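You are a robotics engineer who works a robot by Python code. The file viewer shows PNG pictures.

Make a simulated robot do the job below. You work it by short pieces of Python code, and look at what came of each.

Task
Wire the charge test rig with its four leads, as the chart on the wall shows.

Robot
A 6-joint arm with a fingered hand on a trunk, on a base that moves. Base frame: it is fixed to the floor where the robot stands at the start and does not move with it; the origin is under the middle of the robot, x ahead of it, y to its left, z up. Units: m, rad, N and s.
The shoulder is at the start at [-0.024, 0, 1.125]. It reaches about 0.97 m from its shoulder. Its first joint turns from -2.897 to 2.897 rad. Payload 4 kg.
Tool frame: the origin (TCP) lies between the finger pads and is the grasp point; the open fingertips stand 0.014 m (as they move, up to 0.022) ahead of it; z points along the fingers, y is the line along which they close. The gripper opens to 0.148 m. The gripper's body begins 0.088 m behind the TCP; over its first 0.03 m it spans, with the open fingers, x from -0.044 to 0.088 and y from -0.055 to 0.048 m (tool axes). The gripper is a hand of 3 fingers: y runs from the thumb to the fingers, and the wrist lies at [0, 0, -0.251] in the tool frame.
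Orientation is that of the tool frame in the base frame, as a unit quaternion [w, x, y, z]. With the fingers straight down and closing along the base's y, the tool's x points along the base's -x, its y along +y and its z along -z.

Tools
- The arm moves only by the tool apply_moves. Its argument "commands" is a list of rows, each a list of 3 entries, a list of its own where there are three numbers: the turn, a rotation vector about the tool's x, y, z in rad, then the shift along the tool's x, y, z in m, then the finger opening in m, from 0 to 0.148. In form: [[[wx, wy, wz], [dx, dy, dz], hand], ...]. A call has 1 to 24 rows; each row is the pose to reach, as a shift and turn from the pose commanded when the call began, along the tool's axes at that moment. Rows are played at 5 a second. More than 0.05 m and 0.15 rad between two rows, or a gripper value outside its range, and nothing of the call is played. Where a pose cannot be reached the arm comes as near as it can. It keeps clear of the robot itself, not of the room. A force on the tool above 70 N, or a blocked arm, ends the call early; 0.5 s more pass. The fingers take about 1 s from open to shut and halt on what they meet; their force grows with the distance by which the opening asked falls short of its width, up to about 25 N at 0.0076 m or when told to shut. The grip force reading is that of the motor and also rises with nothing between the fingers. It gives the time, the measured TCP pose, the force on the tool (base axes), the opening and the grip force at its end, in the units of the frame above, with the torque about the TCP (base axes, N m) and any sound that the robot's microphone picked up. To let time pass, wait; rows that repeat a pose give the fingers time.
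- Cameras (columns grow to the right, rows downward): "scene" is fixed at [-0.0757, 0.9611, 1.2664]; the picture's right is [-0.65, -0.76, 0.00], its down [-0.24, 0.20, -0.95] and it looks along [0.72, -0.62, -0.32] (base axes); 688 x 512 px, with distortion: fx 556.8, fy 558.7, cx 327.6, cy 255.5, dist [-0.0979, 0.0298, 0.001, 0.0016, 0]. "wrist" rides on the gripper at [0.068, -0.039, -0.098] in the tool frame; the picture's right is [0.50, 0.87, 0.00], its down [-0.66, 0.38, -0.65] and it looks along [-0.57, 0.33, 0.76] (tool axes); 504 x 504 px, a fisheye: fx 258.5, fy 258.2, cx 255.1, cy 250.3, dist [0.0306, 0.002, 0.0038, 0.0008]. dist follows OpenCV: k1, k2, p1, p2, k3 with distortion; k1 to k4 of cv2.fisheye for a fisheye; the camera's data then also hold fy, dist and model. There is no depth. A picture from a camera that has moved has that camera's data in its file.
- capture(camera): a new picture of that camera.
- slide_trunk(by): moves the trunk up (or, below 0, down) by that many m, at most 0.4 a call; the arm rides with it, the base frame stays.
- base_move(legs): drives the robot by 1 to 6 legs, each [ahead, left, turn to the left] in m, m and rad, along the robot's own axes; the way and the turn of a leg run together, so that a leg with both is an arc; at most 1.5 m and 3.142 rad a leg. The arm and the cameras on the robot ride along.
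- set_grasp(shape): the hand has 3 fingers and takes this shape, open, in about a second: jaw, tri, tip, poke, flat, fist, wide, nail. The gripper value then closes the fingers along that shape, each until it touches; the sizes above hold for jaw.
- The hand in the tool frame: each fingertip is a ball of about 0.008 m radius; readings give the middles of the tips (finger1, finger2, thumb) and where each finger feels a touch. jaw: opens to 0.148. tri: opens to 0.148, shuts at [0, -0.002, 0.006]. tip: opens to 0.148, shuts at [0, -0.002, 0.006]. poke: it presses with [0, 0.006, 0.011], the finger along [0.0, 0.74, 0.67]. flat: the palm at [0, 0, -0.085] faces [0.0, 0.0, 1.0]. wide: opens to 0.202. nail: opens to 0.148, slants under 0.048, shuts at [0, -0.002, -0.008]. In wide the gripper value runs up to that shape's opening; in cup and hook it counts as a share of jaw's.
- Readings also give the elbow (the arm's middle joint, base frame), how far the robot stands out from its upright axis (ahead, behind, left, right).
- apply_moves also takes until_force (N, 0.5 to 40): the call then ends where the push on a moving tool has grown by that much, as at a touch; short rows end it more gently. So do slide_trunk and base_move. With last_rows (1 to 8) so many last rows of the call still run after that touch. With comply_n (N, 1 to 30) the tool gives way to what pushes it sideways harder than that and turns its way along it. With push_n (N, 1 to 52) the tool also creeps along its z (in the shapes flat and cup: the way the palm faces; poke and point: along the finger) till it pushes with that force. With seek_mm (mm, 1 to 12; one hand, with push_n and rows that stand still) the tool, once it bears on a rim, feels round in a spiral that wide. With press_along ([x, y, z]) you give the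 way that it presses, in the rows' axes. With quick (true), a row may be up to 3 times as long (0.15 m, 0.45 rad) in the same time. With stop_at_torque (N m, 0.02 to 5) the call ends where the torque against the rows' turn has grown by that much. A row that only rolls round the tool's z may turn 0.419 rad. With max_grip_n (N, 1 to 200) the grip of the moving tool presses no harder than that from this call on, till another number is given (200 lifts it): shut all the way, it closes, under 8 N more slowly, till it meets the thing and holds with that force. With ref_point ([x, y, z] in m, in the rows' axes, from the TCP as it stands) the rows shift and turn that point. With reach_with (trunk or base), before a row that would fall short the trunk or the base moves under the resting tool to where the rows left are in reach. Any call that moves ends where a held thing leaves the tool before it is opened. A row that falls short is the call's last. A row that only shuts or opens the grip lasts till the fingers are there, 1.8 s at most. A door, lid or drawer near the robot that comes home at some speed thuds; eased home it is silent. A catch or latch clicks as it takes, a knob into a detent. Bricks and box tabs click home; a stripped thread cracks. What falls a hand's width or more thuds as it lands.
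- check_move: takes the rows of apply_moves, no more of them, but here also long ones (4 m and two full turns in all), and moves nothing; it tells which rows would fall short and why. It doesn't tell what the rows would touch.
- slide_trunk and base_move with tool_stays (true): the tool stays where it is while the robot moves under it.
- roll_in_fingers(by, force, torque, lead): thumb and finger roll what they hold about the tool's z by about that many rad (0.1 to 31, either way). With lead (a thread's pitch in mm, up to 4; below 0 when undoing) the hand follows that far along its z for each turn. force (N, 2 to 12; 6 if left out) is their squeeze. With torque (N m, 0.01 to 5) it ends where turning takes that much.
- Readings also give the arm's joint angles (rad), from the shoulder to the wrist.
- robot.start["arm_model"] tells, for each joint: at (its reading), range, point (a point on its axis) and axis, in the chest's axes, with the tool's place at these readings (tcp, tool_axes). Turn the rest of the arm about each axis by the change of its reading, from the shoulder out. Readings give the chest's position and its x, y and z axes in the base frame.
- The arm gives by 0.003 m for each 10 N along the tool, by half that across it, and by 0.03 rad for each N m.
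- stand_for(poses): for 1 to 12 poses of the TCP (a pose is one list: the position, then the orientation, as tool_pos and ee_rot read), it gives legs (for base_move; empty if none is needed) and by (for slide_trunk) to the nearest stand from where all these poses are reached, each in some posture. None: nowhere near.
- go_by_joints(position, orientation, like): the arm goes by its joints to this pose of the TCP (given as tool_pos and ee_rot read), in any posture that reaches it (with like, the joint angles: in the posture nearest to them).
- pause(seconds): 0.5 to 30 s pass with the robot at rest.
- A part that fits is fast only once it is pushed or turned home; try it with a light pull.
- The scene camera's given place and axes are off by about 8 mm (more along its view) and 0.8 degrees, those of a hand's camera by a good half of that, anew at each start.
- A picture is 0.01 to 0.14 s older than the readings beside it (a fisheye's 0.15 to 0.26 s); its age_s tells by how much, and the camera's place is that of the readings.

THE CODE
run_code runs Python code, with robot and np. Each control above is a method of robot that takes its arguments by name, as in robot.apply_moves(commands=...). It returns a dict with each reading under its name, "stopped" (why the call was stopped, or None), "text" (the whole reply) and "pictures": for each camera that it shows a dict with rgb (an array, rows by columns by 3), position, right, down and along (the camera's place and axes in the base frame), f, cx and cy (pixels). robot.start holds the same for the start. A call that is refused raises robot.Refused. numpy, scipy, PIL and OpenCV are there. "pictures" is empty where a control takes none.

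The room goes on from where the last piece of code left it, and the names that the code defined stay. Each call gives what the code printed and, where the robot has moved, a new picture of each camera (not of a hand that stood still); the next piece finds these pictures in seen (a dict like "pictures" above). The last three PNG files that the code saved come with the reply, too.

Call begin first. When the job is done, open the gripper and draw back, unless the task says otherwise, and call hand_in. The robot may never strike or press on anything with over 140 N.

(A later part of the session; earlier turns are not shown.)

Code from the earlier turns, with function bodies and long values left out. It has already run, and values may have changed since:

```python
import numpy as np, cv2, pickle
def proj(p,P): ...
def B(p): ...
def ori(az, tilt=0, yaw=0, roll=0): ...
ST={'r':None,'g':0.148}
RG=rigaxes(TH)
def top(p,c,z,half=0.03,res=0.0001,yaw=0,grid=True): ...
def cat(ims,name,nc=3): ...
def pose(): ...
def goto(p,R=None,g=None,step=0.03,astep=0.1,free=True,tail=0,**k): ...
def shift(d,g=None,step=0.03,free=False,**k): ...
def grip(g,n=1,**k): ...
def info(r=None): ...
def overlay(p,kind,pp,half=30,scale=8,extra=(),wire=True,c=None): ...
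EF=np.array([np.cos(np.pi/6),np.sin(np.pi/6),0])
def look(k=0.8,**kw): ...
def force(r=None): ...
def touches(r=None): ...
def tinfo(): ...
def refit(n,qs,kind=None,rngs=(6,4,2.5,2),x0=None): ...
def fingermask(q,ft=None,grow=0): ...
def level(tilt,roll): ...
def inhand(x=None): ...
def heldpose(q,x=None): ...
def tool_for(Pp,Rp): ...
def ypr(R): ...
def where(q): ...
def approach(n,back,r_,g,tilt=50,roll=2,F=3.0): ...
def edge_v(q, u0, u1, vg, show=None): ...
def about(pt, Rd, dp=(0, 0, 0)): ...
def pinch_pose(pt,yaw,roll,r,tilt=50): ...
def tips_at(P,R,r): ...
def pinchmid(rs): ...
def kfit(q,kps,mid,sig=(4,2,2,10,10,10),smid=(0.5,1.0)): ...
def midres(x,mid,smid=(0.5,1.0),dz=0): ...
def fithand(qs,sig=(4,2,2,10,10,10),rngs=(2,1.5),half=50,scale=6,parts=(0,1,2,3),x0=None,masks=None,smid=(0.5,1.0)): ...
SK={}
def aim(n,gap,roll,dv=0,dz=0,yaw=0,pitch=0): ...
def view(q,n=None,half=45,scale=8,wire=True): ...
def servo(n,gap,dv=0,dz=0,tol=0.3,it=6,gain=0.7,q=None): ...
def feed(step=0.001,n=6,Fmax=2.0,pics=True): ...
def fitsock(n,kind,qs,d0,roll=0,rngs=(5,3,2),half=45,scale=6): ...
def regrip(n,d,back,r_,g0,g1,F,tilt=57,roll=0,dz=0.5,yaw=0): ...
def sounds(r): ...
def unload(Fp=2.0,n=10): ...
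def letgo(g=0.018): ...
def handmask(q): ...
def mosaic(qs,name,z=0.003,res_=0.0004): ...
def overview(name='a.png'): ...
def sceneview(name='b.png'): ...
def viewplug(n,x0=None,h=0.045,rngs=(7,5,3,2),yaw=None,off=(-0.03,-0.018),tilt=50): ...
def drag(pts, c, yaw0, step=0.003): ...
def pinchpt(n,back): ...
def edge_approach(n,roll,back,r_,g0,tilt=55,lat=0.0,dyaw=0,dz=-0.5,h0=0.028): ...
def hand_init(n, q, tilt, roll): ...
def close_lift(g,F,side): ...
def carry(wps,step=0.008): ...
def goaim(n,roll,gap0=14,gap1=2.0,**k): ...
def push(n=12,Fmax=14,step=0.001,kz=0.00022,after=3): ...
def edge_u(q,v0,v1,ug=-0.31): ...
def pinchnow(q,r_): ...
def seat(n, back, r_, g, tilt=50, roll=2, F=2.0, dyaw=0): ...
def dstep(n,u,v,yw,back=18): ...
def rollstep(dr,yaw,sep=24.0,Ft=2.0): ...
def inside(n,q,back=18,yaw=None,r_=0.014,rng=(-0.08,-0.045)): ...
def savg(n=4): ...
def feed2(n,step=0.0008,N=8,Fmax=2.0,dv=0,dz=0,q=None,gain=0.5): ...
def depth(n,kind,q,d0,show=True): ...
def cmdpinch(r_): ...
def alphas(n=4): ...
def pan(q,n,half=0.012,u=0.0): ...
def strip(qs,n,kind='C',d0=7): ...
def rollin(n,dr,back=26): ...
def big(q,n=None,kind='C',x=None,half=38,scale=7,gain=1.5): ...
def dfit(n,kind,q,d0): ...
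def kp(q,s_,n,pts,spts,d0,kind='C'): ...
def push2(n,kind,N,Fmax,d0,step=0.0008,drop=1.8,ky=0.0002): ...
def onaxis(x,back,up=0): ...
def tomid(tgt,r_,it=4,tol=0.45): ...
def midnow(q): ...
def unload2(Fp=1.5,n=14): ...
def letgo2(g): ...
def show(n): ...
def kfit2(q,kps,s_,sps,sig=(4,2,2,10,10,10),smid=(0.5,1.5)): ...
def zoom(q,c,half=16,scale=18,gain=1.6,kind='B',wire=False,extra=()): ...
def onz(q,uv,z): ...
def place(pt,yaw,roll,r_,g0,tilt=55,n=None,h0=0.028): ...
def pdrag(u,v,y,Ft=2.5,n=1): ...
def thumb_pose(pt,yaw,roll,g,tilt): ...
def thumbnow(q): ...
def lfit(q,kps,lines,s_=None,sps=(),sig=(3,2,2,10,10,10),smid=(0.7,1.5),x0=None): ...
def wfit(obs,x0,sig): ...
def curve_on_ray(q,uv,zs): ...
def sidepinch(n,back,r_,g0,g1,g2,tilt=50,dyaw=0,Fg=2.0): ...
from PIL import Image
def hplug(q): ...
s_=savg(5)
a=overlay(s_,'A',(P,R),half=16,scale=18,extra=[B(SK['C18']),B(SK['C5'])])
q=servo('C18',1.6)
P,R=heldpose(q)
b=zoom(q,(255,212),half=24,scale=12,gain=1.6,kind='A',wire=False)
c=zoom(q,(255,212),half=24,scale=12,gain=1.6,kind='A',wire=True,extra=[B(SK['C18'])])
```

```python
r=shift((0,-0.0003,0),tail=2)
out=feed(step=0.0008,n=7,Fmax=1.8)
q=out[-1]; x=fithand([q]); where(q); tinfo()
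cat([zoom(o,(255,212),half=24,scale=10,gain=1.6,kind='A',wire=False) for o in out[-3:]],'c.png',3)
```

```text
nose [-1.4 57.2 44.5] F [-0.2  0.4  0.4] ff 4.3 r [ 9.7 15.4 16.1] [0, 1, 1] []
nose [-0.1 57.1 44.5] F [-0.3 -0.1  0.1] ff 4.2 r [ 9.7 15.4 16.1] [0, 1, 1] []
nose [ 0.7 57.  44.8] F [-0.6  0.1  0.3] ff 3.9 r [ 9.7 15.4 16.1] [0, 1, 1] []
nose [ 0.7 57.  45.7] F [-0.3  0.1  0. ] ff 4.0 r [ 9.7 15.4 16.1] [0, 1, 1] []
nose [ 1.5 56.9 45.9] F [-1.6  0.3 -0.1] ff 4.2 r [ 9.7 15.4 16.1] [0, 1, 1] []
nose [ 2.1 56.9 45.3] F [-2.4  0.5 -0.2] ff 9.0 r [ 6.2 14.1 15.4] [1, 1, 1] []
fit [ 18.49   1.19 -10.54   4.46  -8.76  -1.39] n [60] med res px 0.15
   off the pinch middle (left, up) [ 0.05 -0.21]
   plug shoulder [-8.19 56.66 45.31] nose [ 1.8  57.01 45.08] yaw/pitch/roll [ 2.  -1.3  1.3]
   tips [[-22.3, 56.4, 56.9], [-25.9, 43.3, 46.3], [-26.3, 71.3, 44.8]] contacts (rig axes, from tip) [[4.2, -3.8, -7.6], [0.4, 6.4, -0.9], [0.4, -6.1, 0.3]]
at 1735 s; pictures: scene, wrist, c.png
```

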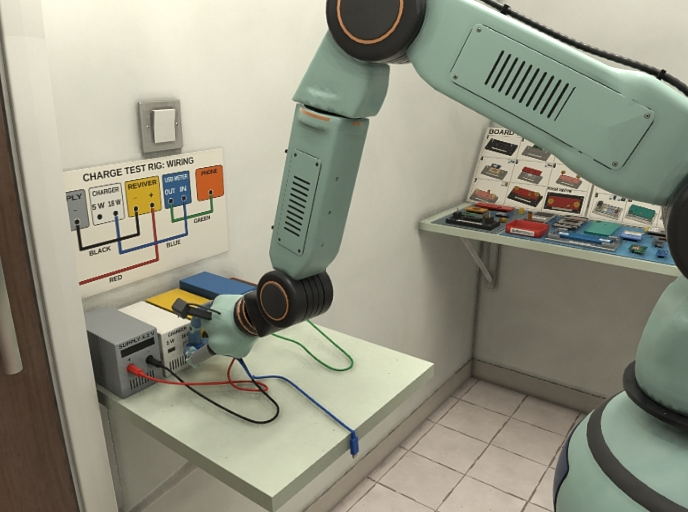

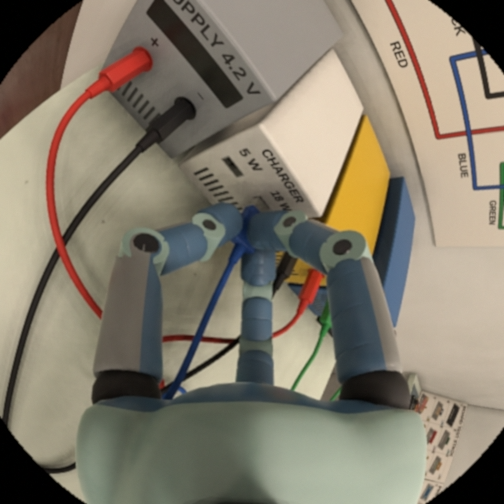

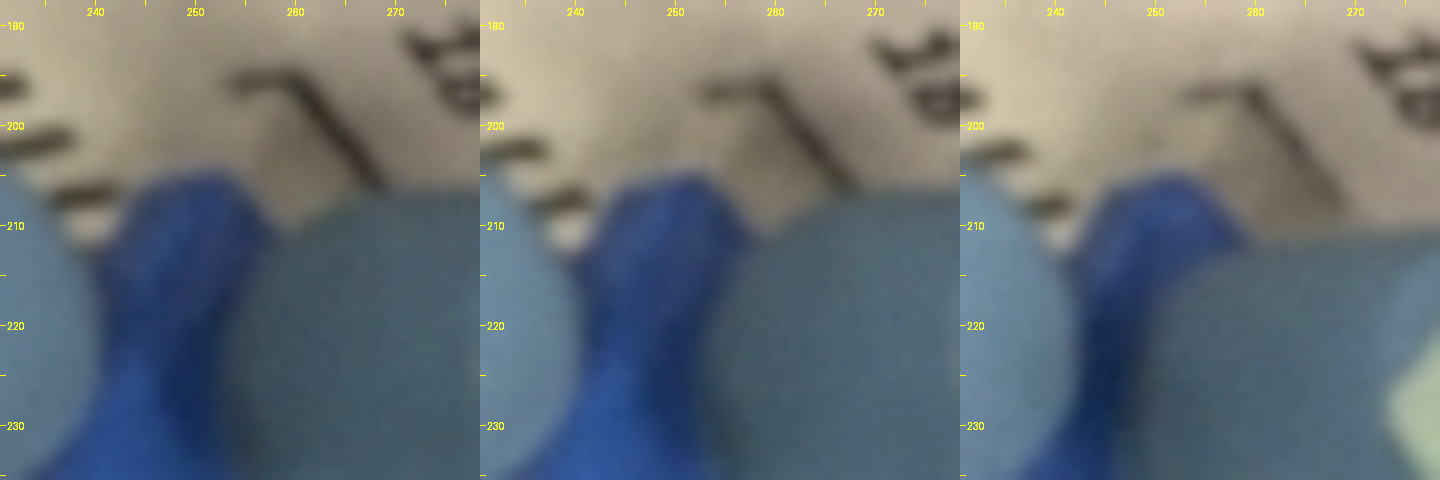

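```python
r=grip(0.0,4,max_grip_n=13); info(); tinfo()
q=look(k=0,verbose=False,thr=0.8); x=dfit('C18','A',q,8)
b=zoom(q,(250,225),half=36,scale=8,gain=1.8,kind='A',wire=False)
Image.fromarray(b).save('c.png')
```

```text
cmd [-27.5  55.2  52.8] meas [-27.5  57.2  53.2] F [-2.3  0.4  1.1] w 0.013 ff 12.7 r [ 6.2 14.6 13.5] z [2.3 5.1 5.9]
    touch: [[0.0003, 0.0052, 0.0099], [-0.0078, 0.0049, 0.005], [-0.002, -0.0103, 0.0061]]
   tips [[-22.2, 56.4, 57.2], [-25.8, 43.3, 46.5], [-25.8, 69.2, 44.8]] contacts (rig axes, from tip) [[4.4, -3.8, -7.2], [-0.1, 6.0, -0.1], [0.1, -3.6, -0.2]]
fit [-7.86 56.57 45.03  2.35 -1.92  0.46] n [35] med res px 0.18
at 1736 s; pictures: scene, wrist, c.png
```

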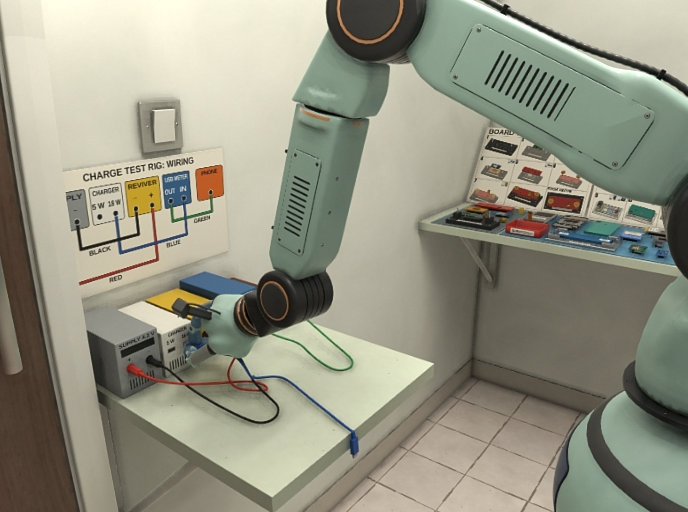

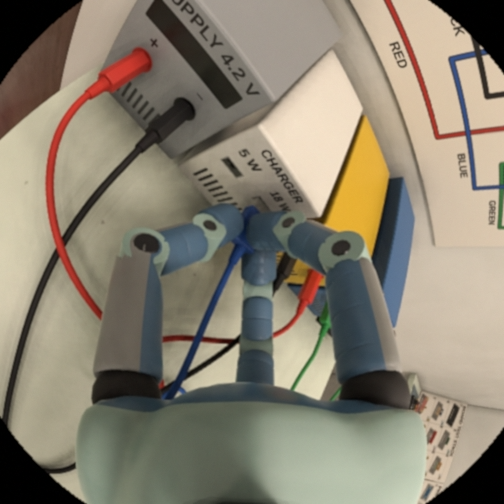

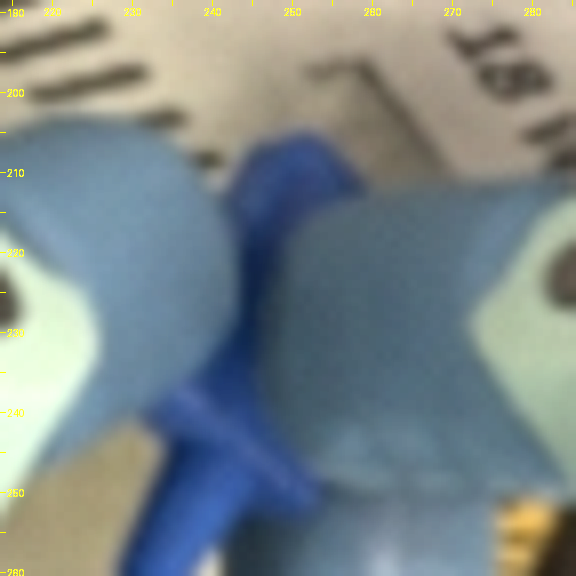

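```python
q,x=push2('C18','A',7,8.0,7,step=0.0008); tinfo()
b=zoom(q,(250,225),half=36,scale=8,gain=1.8,kind='A',wire=False)
Image.fromarray(b).save('c.png')
```

```text
tcp [-27.7  55.9  53.6] F [-1.7  0.4  1.4] ff 13.1 r [ 6.2 14.1 13.5] [1, 1, 1] []
tcp [-26.8  56.2  53.7] F [-3.9 -0.1  1.9] ff 13.3 r [ 4.6 14.1 14.6] [1, 1, 1] []
tcp [-26.4  55.9  53.5] F [-5.3  0.2  2.5] ff 12.9 r [ 4.6 14.1 14.6] [1, 1, 1] []
tcp [-25.7  55.7  53.7] F [-5.6  0.8  2.2] ff 13.2 r [ 4.6 14.1 14.6] [1, 1, 1] []
tcp [-25.1  55.9  54.4] F [-6.4  0.3  1.6] ff 12.3 r [ 4.6 14.1 14.6] [1, 1, 1] []
tcp [-24.9  56.   54.2] F [-7.3 -0.   1.8] ff 13.1 r [ 4.6 14.1 14.6] [1, 1, 1] []
tcp [-24.5  55.7  54. ] F [-8.2  0.4  2. ] ff 13.2 r [ 4.6 14.1 14.6] [1, 1, 1] []
fit [-6.58 56.51 45.04 -3.24 -0.22 -0.28] n [20] med res px 0.39
   tips [[-19.7, 55.6, 56.7], [-22.4, 42.8, 47.4], [-23.1, 69.8, 45.8]] contacts (rig axes, from tip) [[4.9, -3.7, -7.2], [0.6, 5.9, -0.2], [1.0, -4.9, -0.5]]
at 1742 s; pictures: scene, wrist, c.png
```

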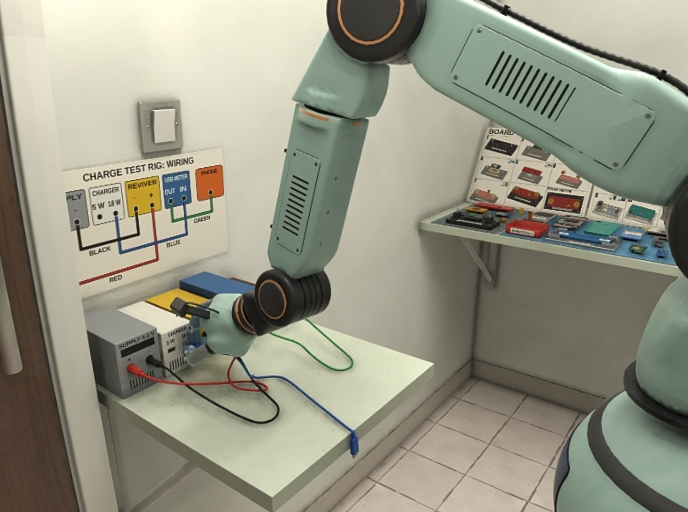

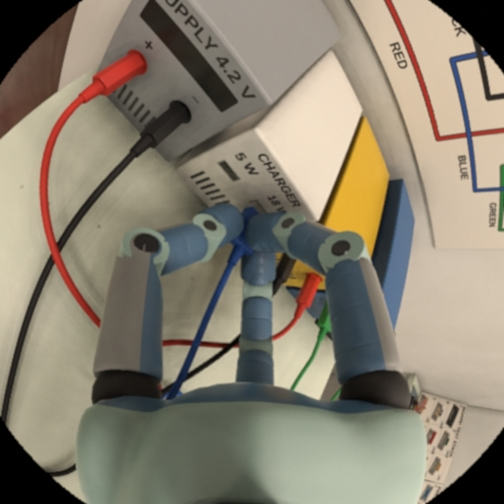

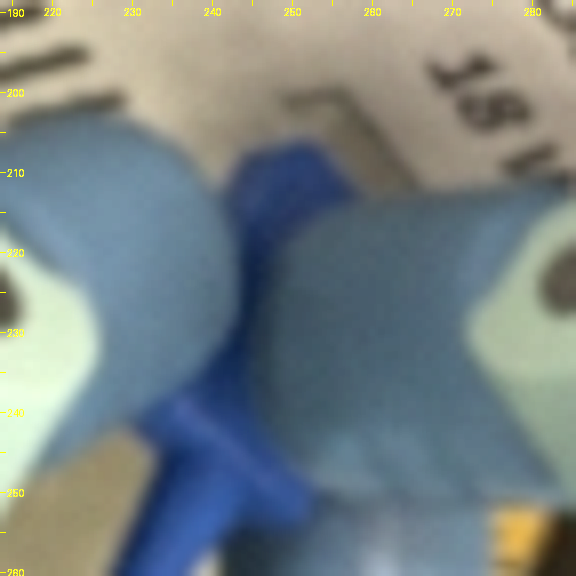

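```python
r=shift((0,0,-0.0005),tail=2)
r=grip(0.0,4,max_grip_n=18); info(); tinfo()
q,x=push2('C18','A',12,17.0,3,step=0.0008); tinfo()
b=zoom(q,(250,225),half=36,scale=8,gain=1.8,kind='A',wire=False)
Image.fromarray(b).save('c.png')
```

```text
cmd [-21.9  55.2  52.3] meas [-23.8  57.1  54.3] F [-7.8  0.6  2.7] w 0.013 ff 17.7 r [ 5.6 14.6 14.6] z [0.7 5.1 5.2]
    touch: [[-0.0013, 0.0051, 0.0101], [-0.0081, 0.005, 0.0053], [-0.0021, -0.0095, 0.0061]]
   tips [[-20.3, 55.4, 58.4], [-22.1, 43.2, 47.6], [-22.8, 70.1, 46.0]] contacts (rig axes, from tip) [[5.5, -3.6, -8.7], [0.0, 5.8, -0.4], [0.9, -5.5, -0.1]]
tcp [-24.   56.   54.2] F [-8.2  0.9  3. ] ff 18.7 r [ 5.5 14.1 14.6] [1, 1, 1] []
tcp [-24.   56.   54.2] F [-8.6  0.8  2.8] ff 18.2 r [ 5.5 14.1 14.6] [1, 1, 1] []
tcp [-23.3  56.2  54. ] F [-9.6  0.6  3.1] ff 18.2 r [ 5.5 14.1 14.6] [1, 1, 1] []
tcp [-23.   55.6  53.4] F [-10.2   1.6   4.1] ff 17.9 r [ 5.5 14.1 14.6] [1, 1, 1] []
tcp [-22.8  55.9  53.6] F [-10.4   1.    3.6] ff 17.8 r [ 3.8 14.1 14.6] [1, 1, 1] []
tcp [-20.5  56.1  53.7] F [-8.9  0.8  3.4] ff 18.2 r [ 3.8 14.1 14.6] [1, 1, 1] []
tcp [-19.4  56.3  53.7] F [-8.6  0.6  3.7] ff 17.9 r [ 3.8 14.1 14.6] [1, 1, 1] ['heard: snap']
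fit [-1.7  56.68 45.01  0.69 -1.9   1.28] n [38] med res px 0.13
   tips [[-16.4, 56.2, 56.1], [-17.8, 43.6, 46.8], [-18.4, 70.5, 45.2]] contacts (rig axes, from tip) [[5.6, -3.8, -7.4], [0.6, 4.9, 0.3], [0.6, -6.3, 0.6]]
at 1750 s; pictures: scene, wrist, c.png
```

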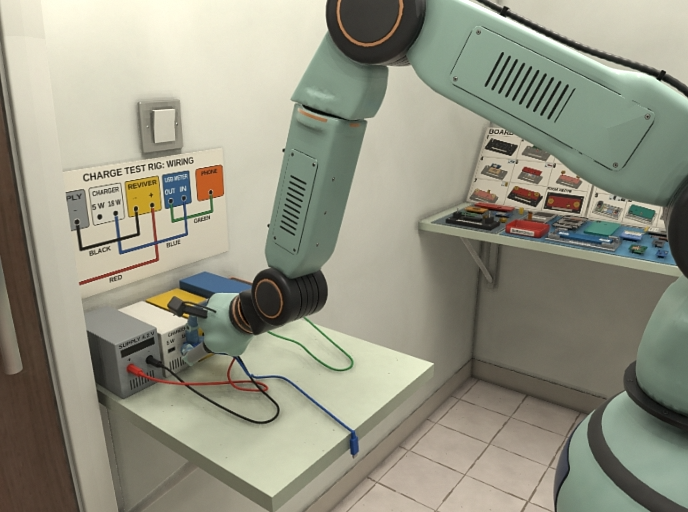

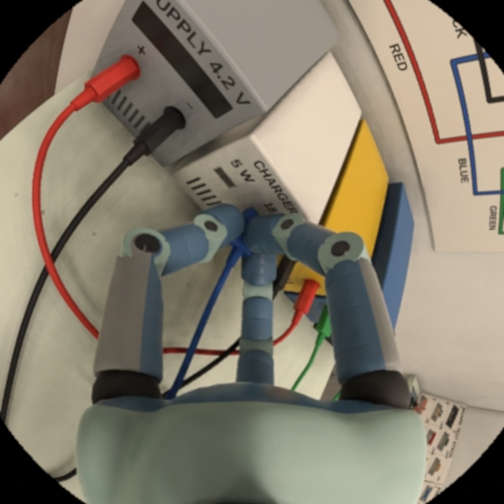

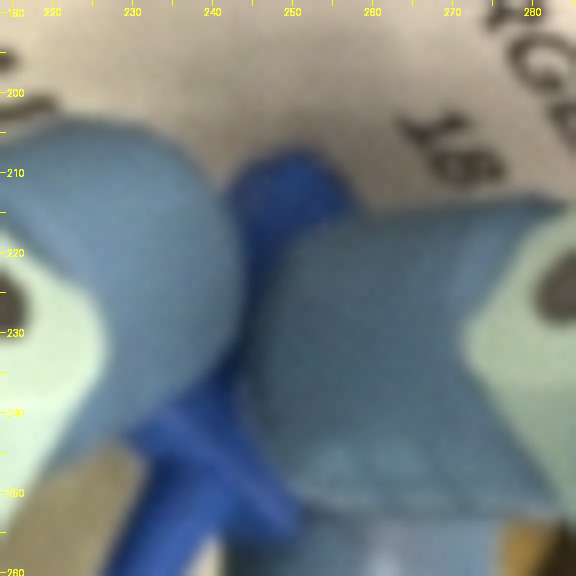

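```python
q,x=push2('C18','A',5,12.5,0.5,step=0.0008); tinfo()
b=zoom(q,(250,225),half=36,scale=8,gain=1.8,kind='A',wire=False)
Image.fromarray(b).save('c.png')
```

```text
tcp [-19.4  56.3  53.7] F [-8.6  0.6  3.6] ff 18.2 r [ 3.8 14.1 14.6] [1, 1, 1] []
tcp [-18.7  56.5  53.9] F [-9.5  0.6  3.5] ff 18.0 r [ 3.8 14.1 14.6] [1, 1, 1] []
tcp [-18.7  56.5  53.9] F [-9.3  0.6  3.4] ff 17.7 r [ 3.8 14.1 14.6] [1, 1, 1] []
tcp [-18.5  56.7  53.6] F [-10.5   1.    5.1] ff 18.0 r [ 3.8 14.1 14.6] [1, 1, 1] []
tcp [-18.   56.5  53.9] F [-11.8   1.5   4. ] ff 17.9 r [ 3.8 14.1 14.6] [1, 1, 1] []
fit [-0.85 56.73 45.    0.11 -0.94  0.39] n [37] med res px 0.16
   tips [[-15.8, 57.2, 56.9], [-16.0, 44.2, 47.0], [-16.8, 71.1, 45.4]] contacts (rig axes, from tip) [[5.4, -4.7, -7.2], [0.6, 5.7, 1.5], [0.4, -5.1, -0.1]]
at 1755 s; pictures: scene, wrist, c.png
```

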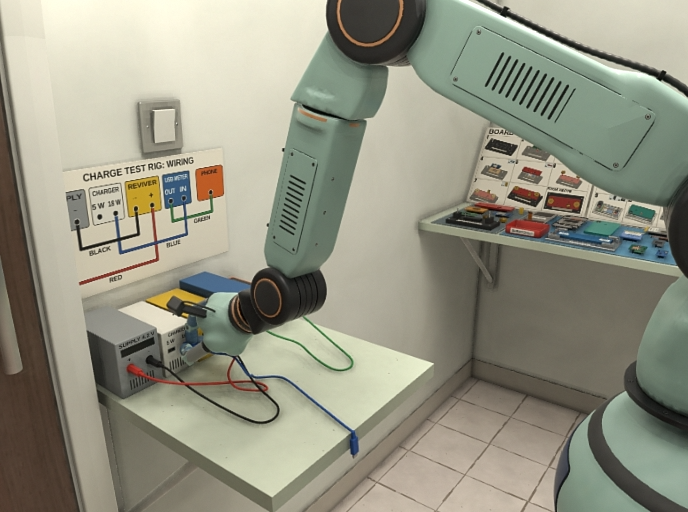

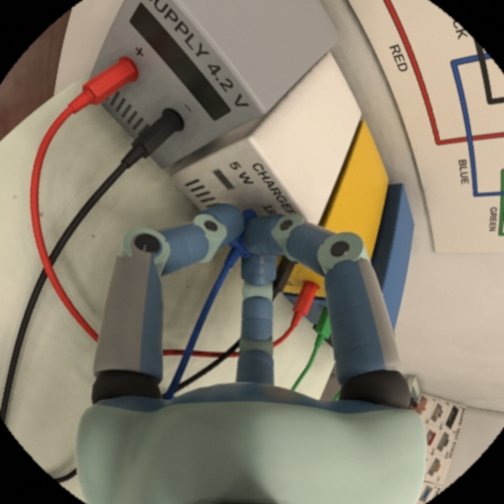

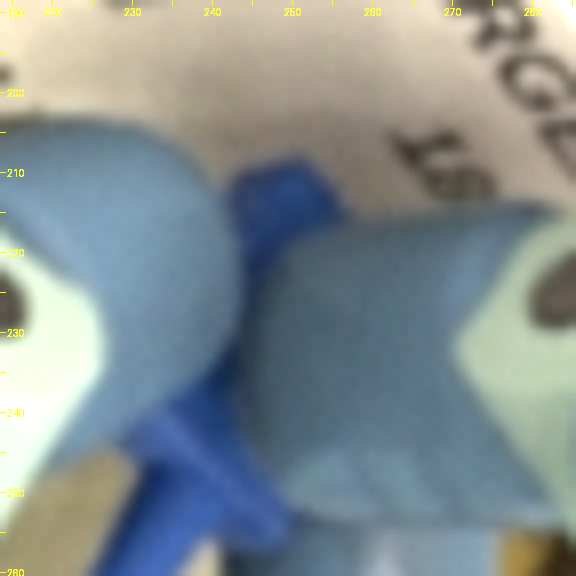

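```python
q,x=push2('C18','A',3,14.0,0.5,step=0.0008); tinfo()
unload2(Fp=1.5)
q=look(k=0,verbose=False,thr=0.8); x=dfit('C18','A',q,0.5); info()
```

```text
tcp [-17.3  56.7  53.9] F [-12.8   1.3   5.7] ff 17.9 r [ 2.1 14.1 14.6] [1, 1, 1] []
tcp [-14.9  57.1  54.1] F [-13.3  -1.2   5.5] ff 18.4 r [ 1.8 12.8 14.6] [1, 1, 1] []
tcp [-12.8  57.6  54.4] F [-10.5   1.4   5.6] ff 17.7 r [-0.5 11.1 12.4] [1, 1, 1] []
fit [-0.26 57.1  44.93  0.36  1.75 -1.31] n [33] med res px 0.13
   tips [[-15.4, 57.2, 54.2], [-12.1, 46.1, 50.5], [-12.9, 69.4, 46.8]] contacts (rig axes, from tip) [[3.7, -1.1, -6.8], [5.9, 3.7, -5.5], [0.4, -4.5, -0.4]]
  back [-8.5  1.7  5.9] [];  back [-4.2  2.7  5.1] [];  back [-1.6  2.6  3.6] [];  back [0.7 2.  4.1] [];  back [2.4 2.  3.2] [];
fit [-1.04 57.07 44.93  2.53  2.39 -1.69] n [32] med res px 0.16
cmd [-16.9  56.4  52.3] meas [-15.5  58.8  54.7] F [2.4 2.  3.2] w 0.0122 ff 17.8 r [ 1.4 12.8 11.9] z [-2.3  3.8  5.4]
    touch: [[-0.0037, 0.0016, 0.0049], [-0.0058, 0.0065, 0.0111], [-0.0027, -0.0078, 0.0044]]
at 1763 s; pictures: scene, wrist
```

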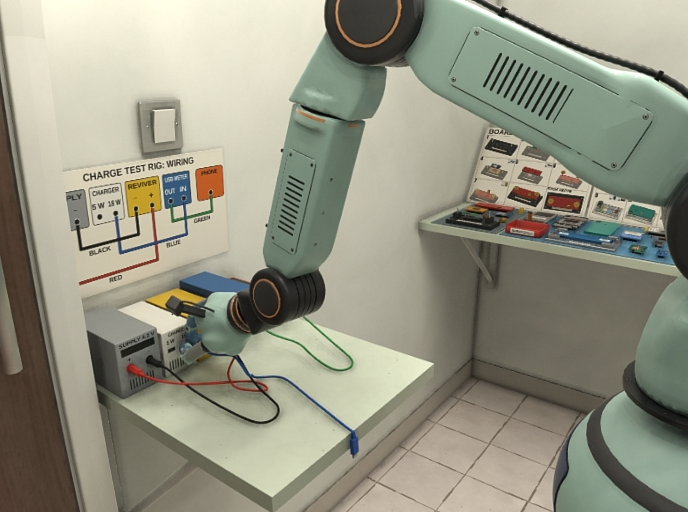

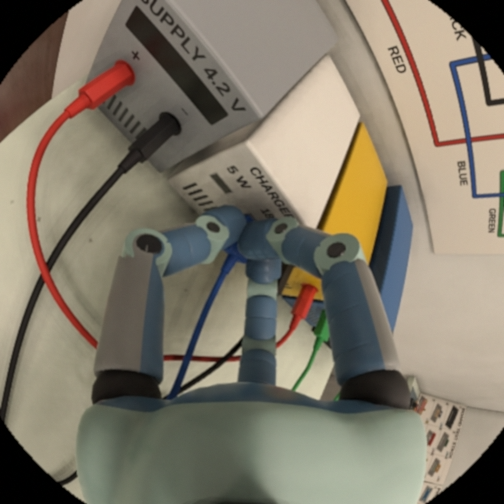

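```python
r=shift((0.0008,0,0),tail=2); info()
r=grip(0.016,4,max_grip_n=6); info(); tinfo()
r=shift((-0.003,0,0.0005),g=0.02,step=0.001,tail=2); info(); tinfo()
```

```text
cmd [-16.1  56.4  52.3] meas [-15.5  58.9  54.7] F [-0.1  0.9  3.2] w 0.0122 ff 17.9 r [ 1.4 12.8 11.9] z [-2.3  3.8  5.4]
    touch: [[-0.0038, 0.0015, 0.0051], [-0.0054, 0.0069, 0.0112], [-0.0021, -0.0062, 0.0042]]
cmd [-16.1  56.4  52.3] meas [-17.9  57.9  51.7] F [-1.6  0.6  2. ] w 0.0156 ff 0.0 r [11.4 19.1 17.3] z [4.  7.1 6.4]
    touch: [[0.0171, 0.0051, 0.0097], [-0.014, 0.0023, 0.0071], [-0.0037, -0.0103, 0.0061]]
   tips [[-8.3, 57.5, 59.1], [-18.4, 42.8, 38.0], [-16.4, 73.5, 42.0]] contacts (rig axes, from tip) [[8.2, 3.2, 2.1], [0.2, 6.9, 0.2], [-0.6, -8.0, -0.2]]
cmd [-19.1  56.4  52.8] meas [-19.1  56.3  51.7] F [-3.9  0.3 -0.1] w 0.0218 ff 6.1 r [10.3 16.5 15.9] z [2.3 3.6 4.8]
    touch: [-, [-0.0102, 0.0033, 0.0039], [-0.0032, -0.011, 0.0051]]
   tips [[-11.6, 55.4, 59.0], [-21.0, 42.5, 42.3], [-18.9, 70.5, 43.1]] contacts (rig axes, from tip) [None, [1.0, 6.4, 0.9], [-0.1, -5.7, -0.6]]
at 1766 s; pictures: scene, wrist
```

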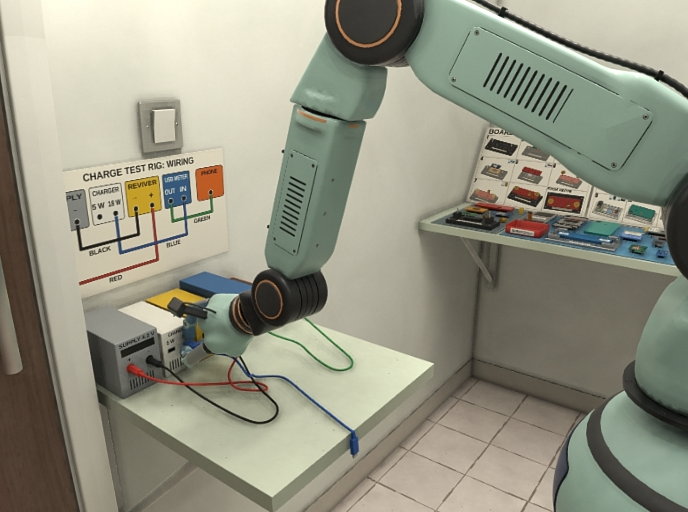

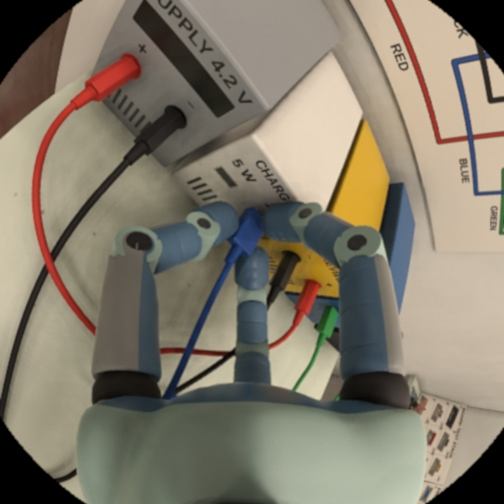

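```python
r=shift((-0.003,0,0.0),g=0.026,step=0.001,tail=3); info(); tinfo()
if np.linalg.norm(force())<3.5:
    p,R=pose(); up=R@EF
    r=goto(p+RG@[-0.008,0,0]+up*0.003,R,g=0.027,step=0.003,free=False,tail=1); info()
    p,R=pose(); r=goto(p+RG@[-0.010,0,0.018],R,step=0.004,free=False,tail=2); info()
    q=look(); s_=savg(4)
    x,ims=fitsock('C18','A',[q],0.3); cat(ims+[zoom(q,proj(q,B(SK['C18'])),half=45,scale=6,gain=1.5,kind='A')],'c.png',2)
```

```text
cmd [-22.1  56.4  52.8] meas [-22.4  57.7  51.9] F [-5.1  1.1 -1.7] w 0.0261 ff 0.0 r [20.8 21.3 21.4] z [4.6 5.2 6.4]
    touch: [[0.0232, 0.0103, 0.0111], -, -]
   tips [[-7.3, 56.5, 66.9], [-24.6, 40.0, 39.1], [-21.9, 76.9, 40.6]] contacts (rig axes, from tip) [[8.0, 1.9, 0.3], None, None]
at 1768 s; pictures: scene, wrist
```

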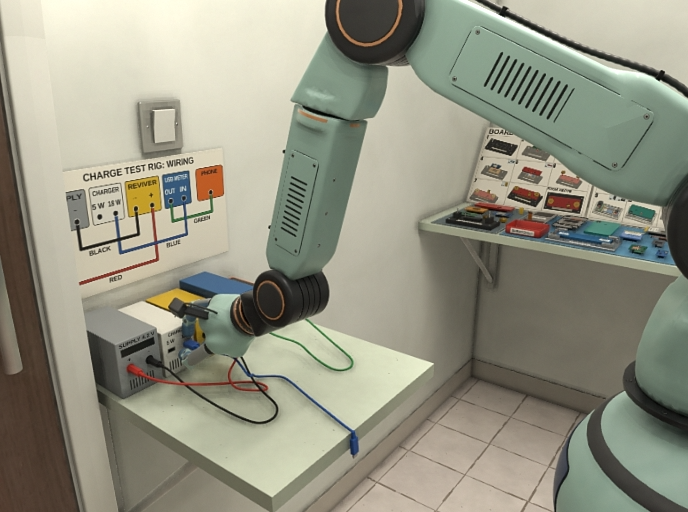

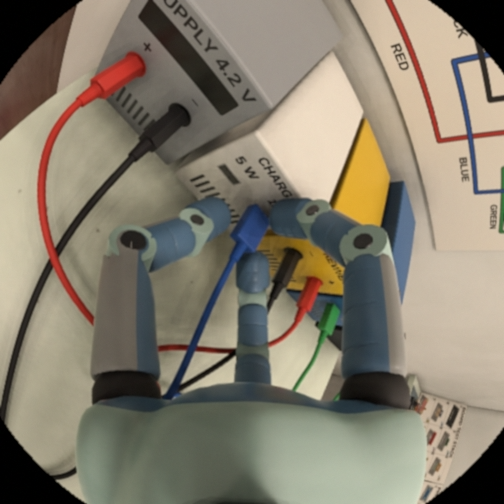

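```python
p,R=pose(); up=R@EF
r=goto(p+RG@[-0.008,0,0]+up*0.003,R,step=0.003,free=False,tail=1); info()
p,R=pose(); r=goto(p+RG@[-0.010,0,0.018],R,step=0.004,free=False,tail=2); info()
q=look(); 
x,ims=fitsock('C18','A',[q],0.3); cat(ims+[zoom(q,proj(q,B(SK['C18'])),half=45,scale=6,gain=1.5,kind='A')],'c.png',2)
```

```text
cmd [-28.5  56.2  55.3] meas [-28.1  57.3  54.2] F [-2.3  0.3 -1.6] w 0.0268 ff 0.2 r [26.9 21.4 22.1] z [6.5 5.9 5.5]
    touch: [[0.0277, 0.0133, 0.0139], -, -]
cmd [-38.5  56.2  73.3] meas [-37.3  57.5  72.9] F [ 0.3 -0.1 -0.2] w 0.0257 ff 0.0 r [21.4 21.4 22.1] z [6.9 5.9 5.5]
loc 1029 6 marks, res 0.16 shift [ 0.43 -0.    0.14] [-1.6 -0.  -1. ] tcp [-36.9  55.2  73.2] cmd [-38.5  56.2  73.3]
fit [-0.56 56.62 45.01  0.01 -1.36 -0.17] n [46] med res px 0.19
at 1771 s; pictures: scene, wrist, c.png
```

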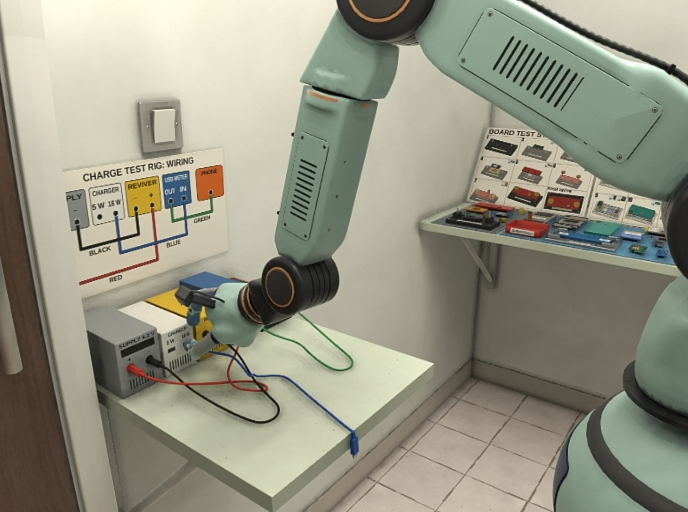

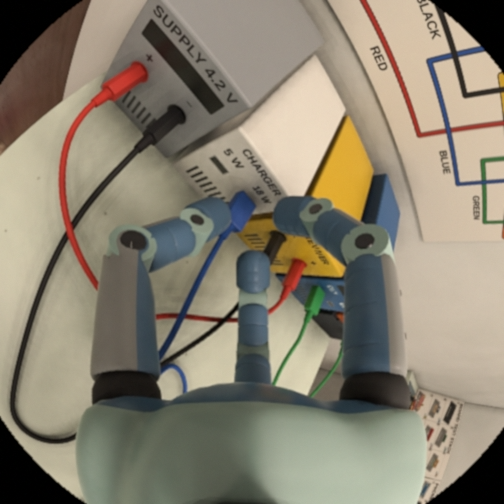

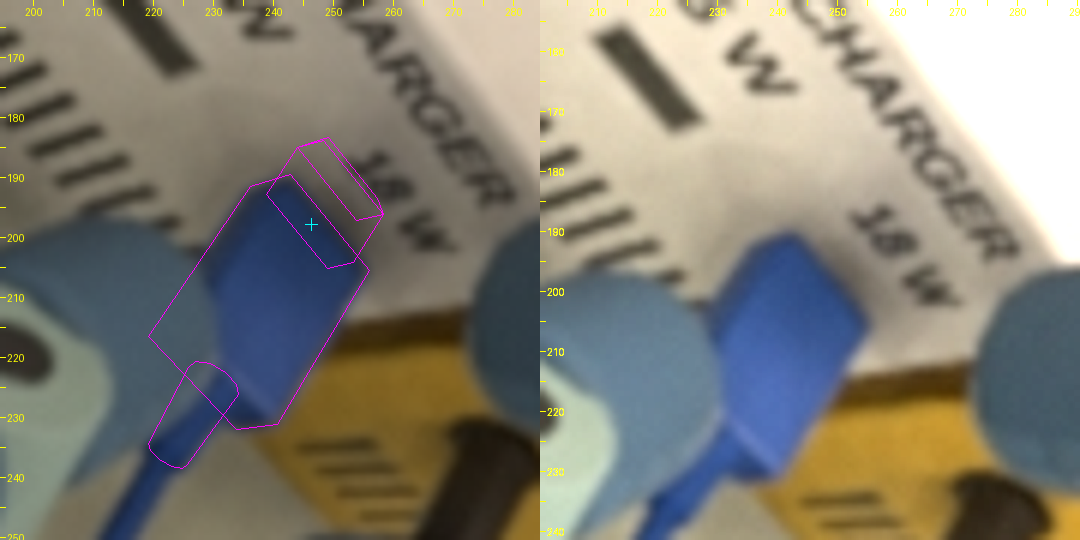

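```python
r=goto(B((-0.07,0.055,0.12)),ori(30,50,0,0),g=0.026,tail=1); info()
r=goto(B((-0.17,0.03,0.13)),ori(30,40,-60,2),tail=1); info()
r=goto(B((-0.27,0.03,0.10)),ori(30,30,-120,2),tail=2); info(); print(np.round(r.get('joint_angles',r.get('joints',[0])),2), r.keys())
q=look(); s_=savg(4)
Image.fromarray(s_['rgb'][400:480,310:400]).resize((1080,960),Image.BICUBIC).save('a.png')
print(robot.start['arm_model'])
```

```text
cmd [-69.8  55.7 119.6] meas [-69.4  57.4 118.8] F [ 0.2 -0.2  0. ] w 0.0257 ff 0.1 r [21.4 21.4 20.7] z [6.9 5.9 6. ]
cmd [-170.2   30.1  130.2] meas [-170.7   30.3  130.6] F [0.7 0.2 0.1] w 0.0257 ff 0.1 r [21.4 21.4 20.7] z [6.9 5.9 6. ]
cmd [-269.5   30.5   99.6] meas [-268.3   31.8   98.8] F [0.  0.  0.2] w 0.0257 ff 0.1 r [21.4 21.4 20.7] z [6.9 5.9 6. ]
[0] dict_keys(['stopped', 'text', 't', 'tool_pos', 'ee_rot', 'wrist_force', 'mean force', 'moment', 'gripper_width', 'finger_force', 'shape', 'fingertips', 'joint angles', 'elbow', "joints allow a turn about the tool's z of", 'trunk travel left (down, up)', 'robot x, y, heading', 'stands out', 'chest position', 'chest axes', 'pictures'])
loc 1030 0 marks, res 0.00 shift [0. 0. 0.] [0. 0. 0.] tcp [-269.3   30.6   99.1] cmd [-269.5   30.5   99.6]
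{'at': [-0.27122, -0.15289, 0.0, 1.90904, -0.03718, 1.25786, -1.29032], 'range': [[-2.86234, 2.86234], [-1.46608, 2.05949], [0.0, 0.0], [0.03491, 2.56563], [-2.86234, 2.86234], [-2.00713, 2.00713], [-3.00197, 3.00197]], 'point': [[0.03, 0.0, -0.1675], [0.03, 0.0, 0.0], [0.0135, -0.0046, 0.111], [0.0112, -0.0052, 0.3758], [0.1227, 0.0258, 0.3928], [0.3453, 0.0877, 0.3495], [0.3545, 0.0877, 0.2801]], 'axis': [[0.0, 0.0, -1.0], [-0.2679, 0.9635, 0.0], [0.0, 0.0, 0.0], [-0.2679, 0.9635, 0.0], [0.9469, 0.2633, -0.1843], [-0.2743, 0.9609, -0.0366], [0.1322, 0.0, -0.9912]], 'slides': [False, False, False, False, False, False, False], 'tcp': [0.3784, 0.0876, 0.101], 'tool_axes': [[-0.9912, 0.0, -0.1322], [0.0, 1.0, 0.0], [0.1322, 0.0, -0.9912]]}
at 1778 s; pictures: scene, wrist, a.png
```

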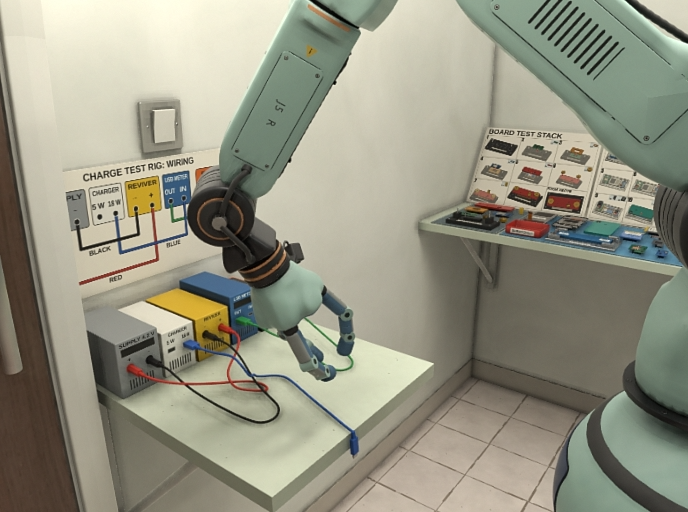

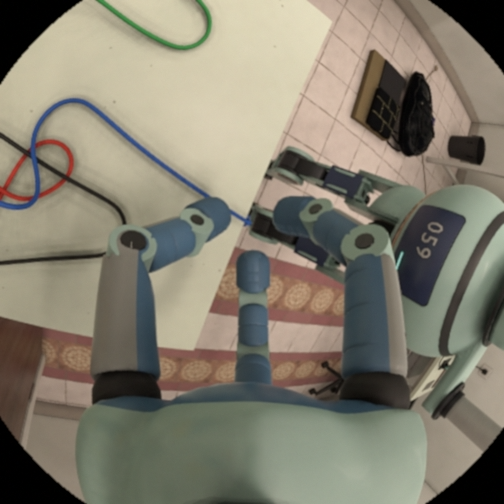

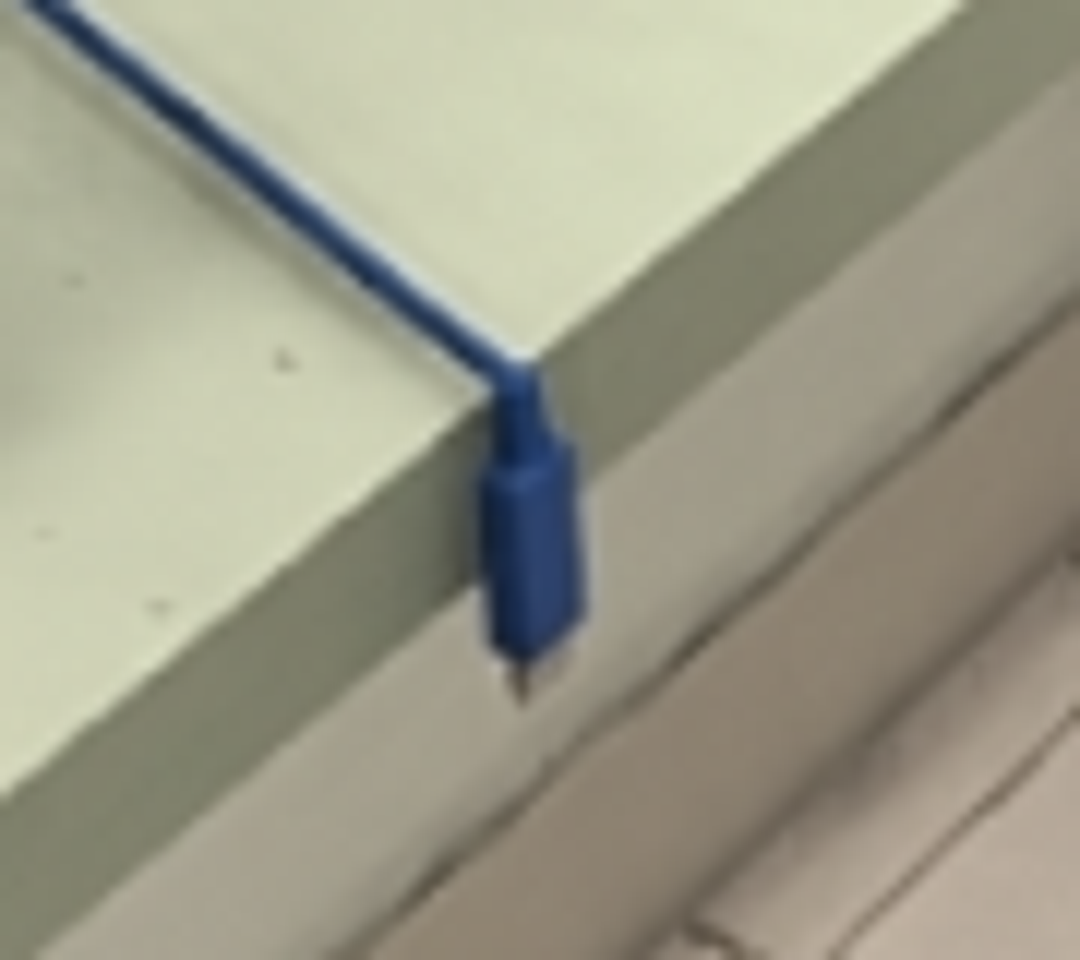

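```python
qv=q
def topv(q,c,half,res=0.0004,z=0.002):
    return top(q,c,z,half=half,res=res)
try:
    a=top(qv,(-0.18,-0.02),0.002,half=0.18,res=0.0004)
    b=top(s_,(-0.18,-0.02),0.002,half=0.18,res=0.0004)
    cat([a,b],'b.png',2); print(a.shape)
except Exception as e:
    import traceback; traceback.print_exc(); show('top')
print(ST['r']['joint angles'])
```

```text
(900, 900, 3)
[-0.346, 0.661, 0.0, 1.84, 2.688, -1.009, 0.686]
at 1778 s; pictures: b.png
```

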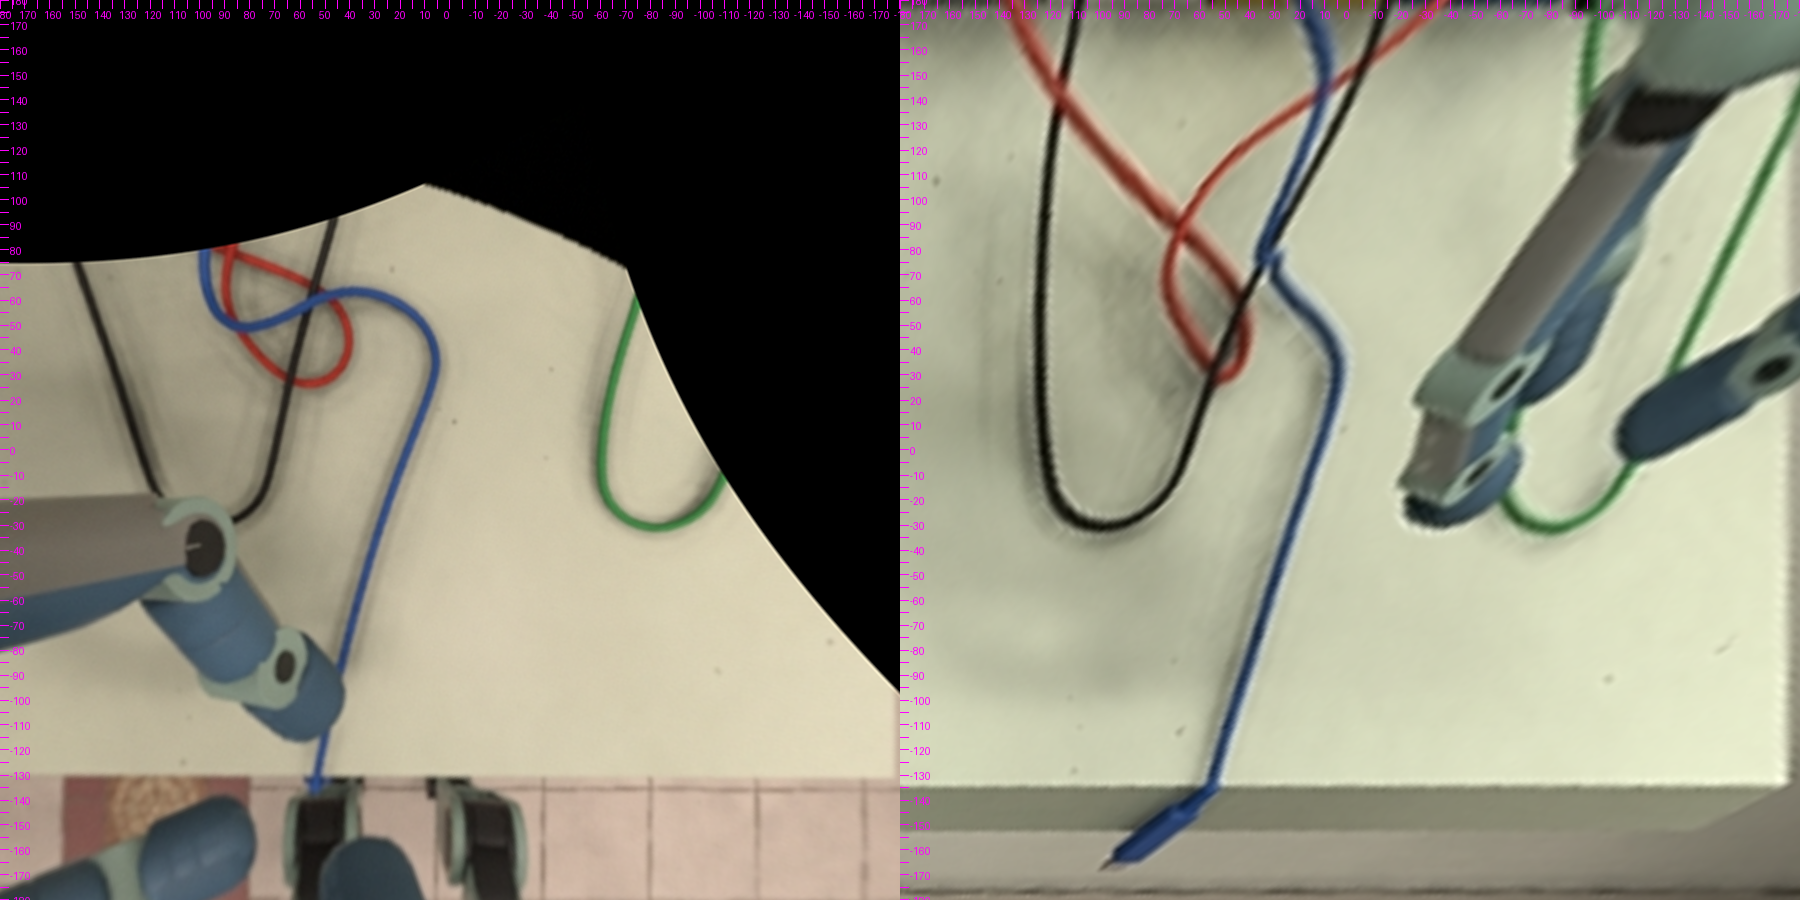

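```python
r=goto(B((-0.16,-0.06,0.14)),ori(30,30,-60,2),g=0.06,tail=2); qa=look()
r=goto(B((-0.17,-0.05,0.14)),ori(30,35,-20,2),g=0.06,tail=2); qb=look()
s_=savg(4)
cat([cv2.resize(qa['rgb'],None,fx=2,fy=2,interpolation=cv2.INTER_CUBIC),cv2.resize(qb['rgb'],None,fx=2,fy=2,interpolation=cv2.INTER_CUBIC)],'b.png',2)
```

```text
loc 1035 1 marks, res 0.03 shift [-0.81 -0.29 -0.16] [-0.3  0.8 -0.4] tcp [-160.3  -61.1  140.3] cmd [-159.7  -59.8  139.9]
loc 1036 6 marks, res 0.10 shift [-0.81 -1.4  -0.17] [ 0.2  1.3 -2.1] tcp [-171.2  -48.5  142.4] cmd [-170.   -48.6  140.7]
at 1782 s; pictures: scene, wrist
```

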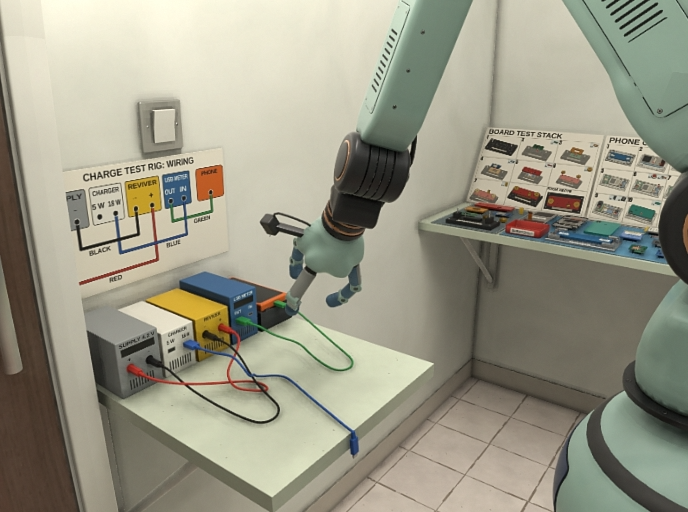

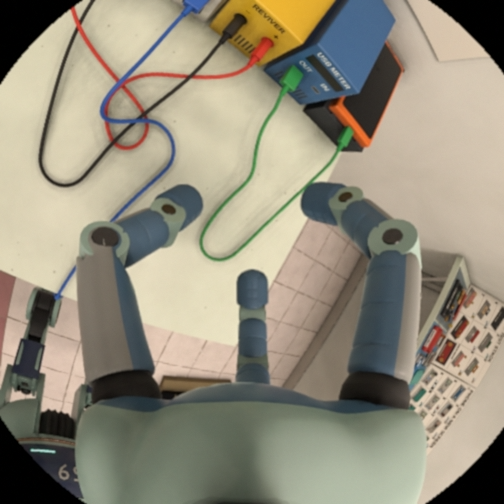

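```python
from scipy import ndimage as ndi
from scipy.optimize import least_squares
from scipy.interpolate import CubicSpline
def bluemask(q):
    im=q['rgb'].astype(float); r_,g_,b_=im[...,0],im[...,1],im[...,2]
    return ((b_-r_)/(b_+r_+10)>0.22)&((b_-g_)/(b_+g_+10)>0.15)
def handpick(q,pts):
    return np.array(pts,float)
ob={'qb':(qb,[(183,16),(160,42),(140,64),(120,85),(106,103),(103,113),(110,120),(135,120),(155,125),(168,137),(173,152),(167,167),(145,187),(120,213),(70,275),(59,293)]),
    'qv':(qv,[(2,205),(18,207),(33,198),(36,175),(33,150),(38,125),(55,105),(75,100),(95,108),(130,135),(170,168),(205,194),(240,218),(248,222)]),
    's':(s_,[(200,347),(215,353),(235,358),(245,367),(252,376),(265,376),(283,377),(300,388),(325,408),(353,431)])}
X0=np.array([(-33,57,45),(-60,58,42),(-90,60,36),(-118,60,28),(-128,45,22),(-120,20,12),(-125,0,6),(-148,-16,4),(-180,-8,4),(-240,12,5),(-311,33,3)],float)
def curve(X,n=300):
    s=np.r_[0,np.cumsum(np.linalg.norm(np.diff(X0,axis=0),axis=1))]
    return CubicSpline(s,X)(np.linspace(0,s[-1],n))
def projs(q,Y): return np.array([proj(q,B(y/1000)) for y in Y])
def res(x):
    X=x.reshape(-1,3); Y=curve(X,120); o=[]
    for k_,(qq,pts) in ob.items():
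        U=projs(qq,Y)
        for p in np.array(pts,float):
            a=U[:-1]; d=U[1:]-a; t=np.clip(((p-a)*d).sum(1)/(d*d).sum(1),0,1); e=a+d*t[:,None]-p; i=np.argmin((e*e).sum(1)); o.append(e[i])
    o.append((X[0]-X0[0])*2); o.append((X[-1]-X0[-1])*np.array([2,.2,1])); o.append(((X-X0)/15).ravel())
    return np.concatenate(o)
sol=least_squares(res,X0.ravel(),max_nfev=25); X=sol.x.reshape(-1,3); Y=curve(X)
print(X.round(0), 'len',np.linalg.norm(np.diff(Y,axis=0),axis=1).sum().round(0),'rms',np.sqrt(np.mean(sol.fun[:80]**2)).round(2))
ims=[]
for k_,(qq,pts) in ob.items():
    im=cv2.resize(qq['rgb'],None,fx=2,fy=2,interpolation=cv2.INTER_CUBIC); U=projs(qq,Y)*2+0.5
    cv2.polylines(im,[U.astype(np.int32)],False,(255,0,255),1)
    ims.append(im[:700,:700] if k_!='s' else im[324:1024,200:900])
cat(ims,'c.png',3)
```

```text
[[ -33.   57.   45.]
 [ -51.   55.   48.]
 [-100.   57.   51.]
 [-138.   60.   55.]
 [-141.   53.   31.]
 [-123.   24.   17.]
 [-123.   -2.    0.]
 [-143.  -14.    0.]
 [-173.   -6.    4.]
 [-243.   17.    7.]
 [-312.   34.    3.]] len 405.0 rms 0.55
at 1782 s; pictures: none, as the robot has not moved
```

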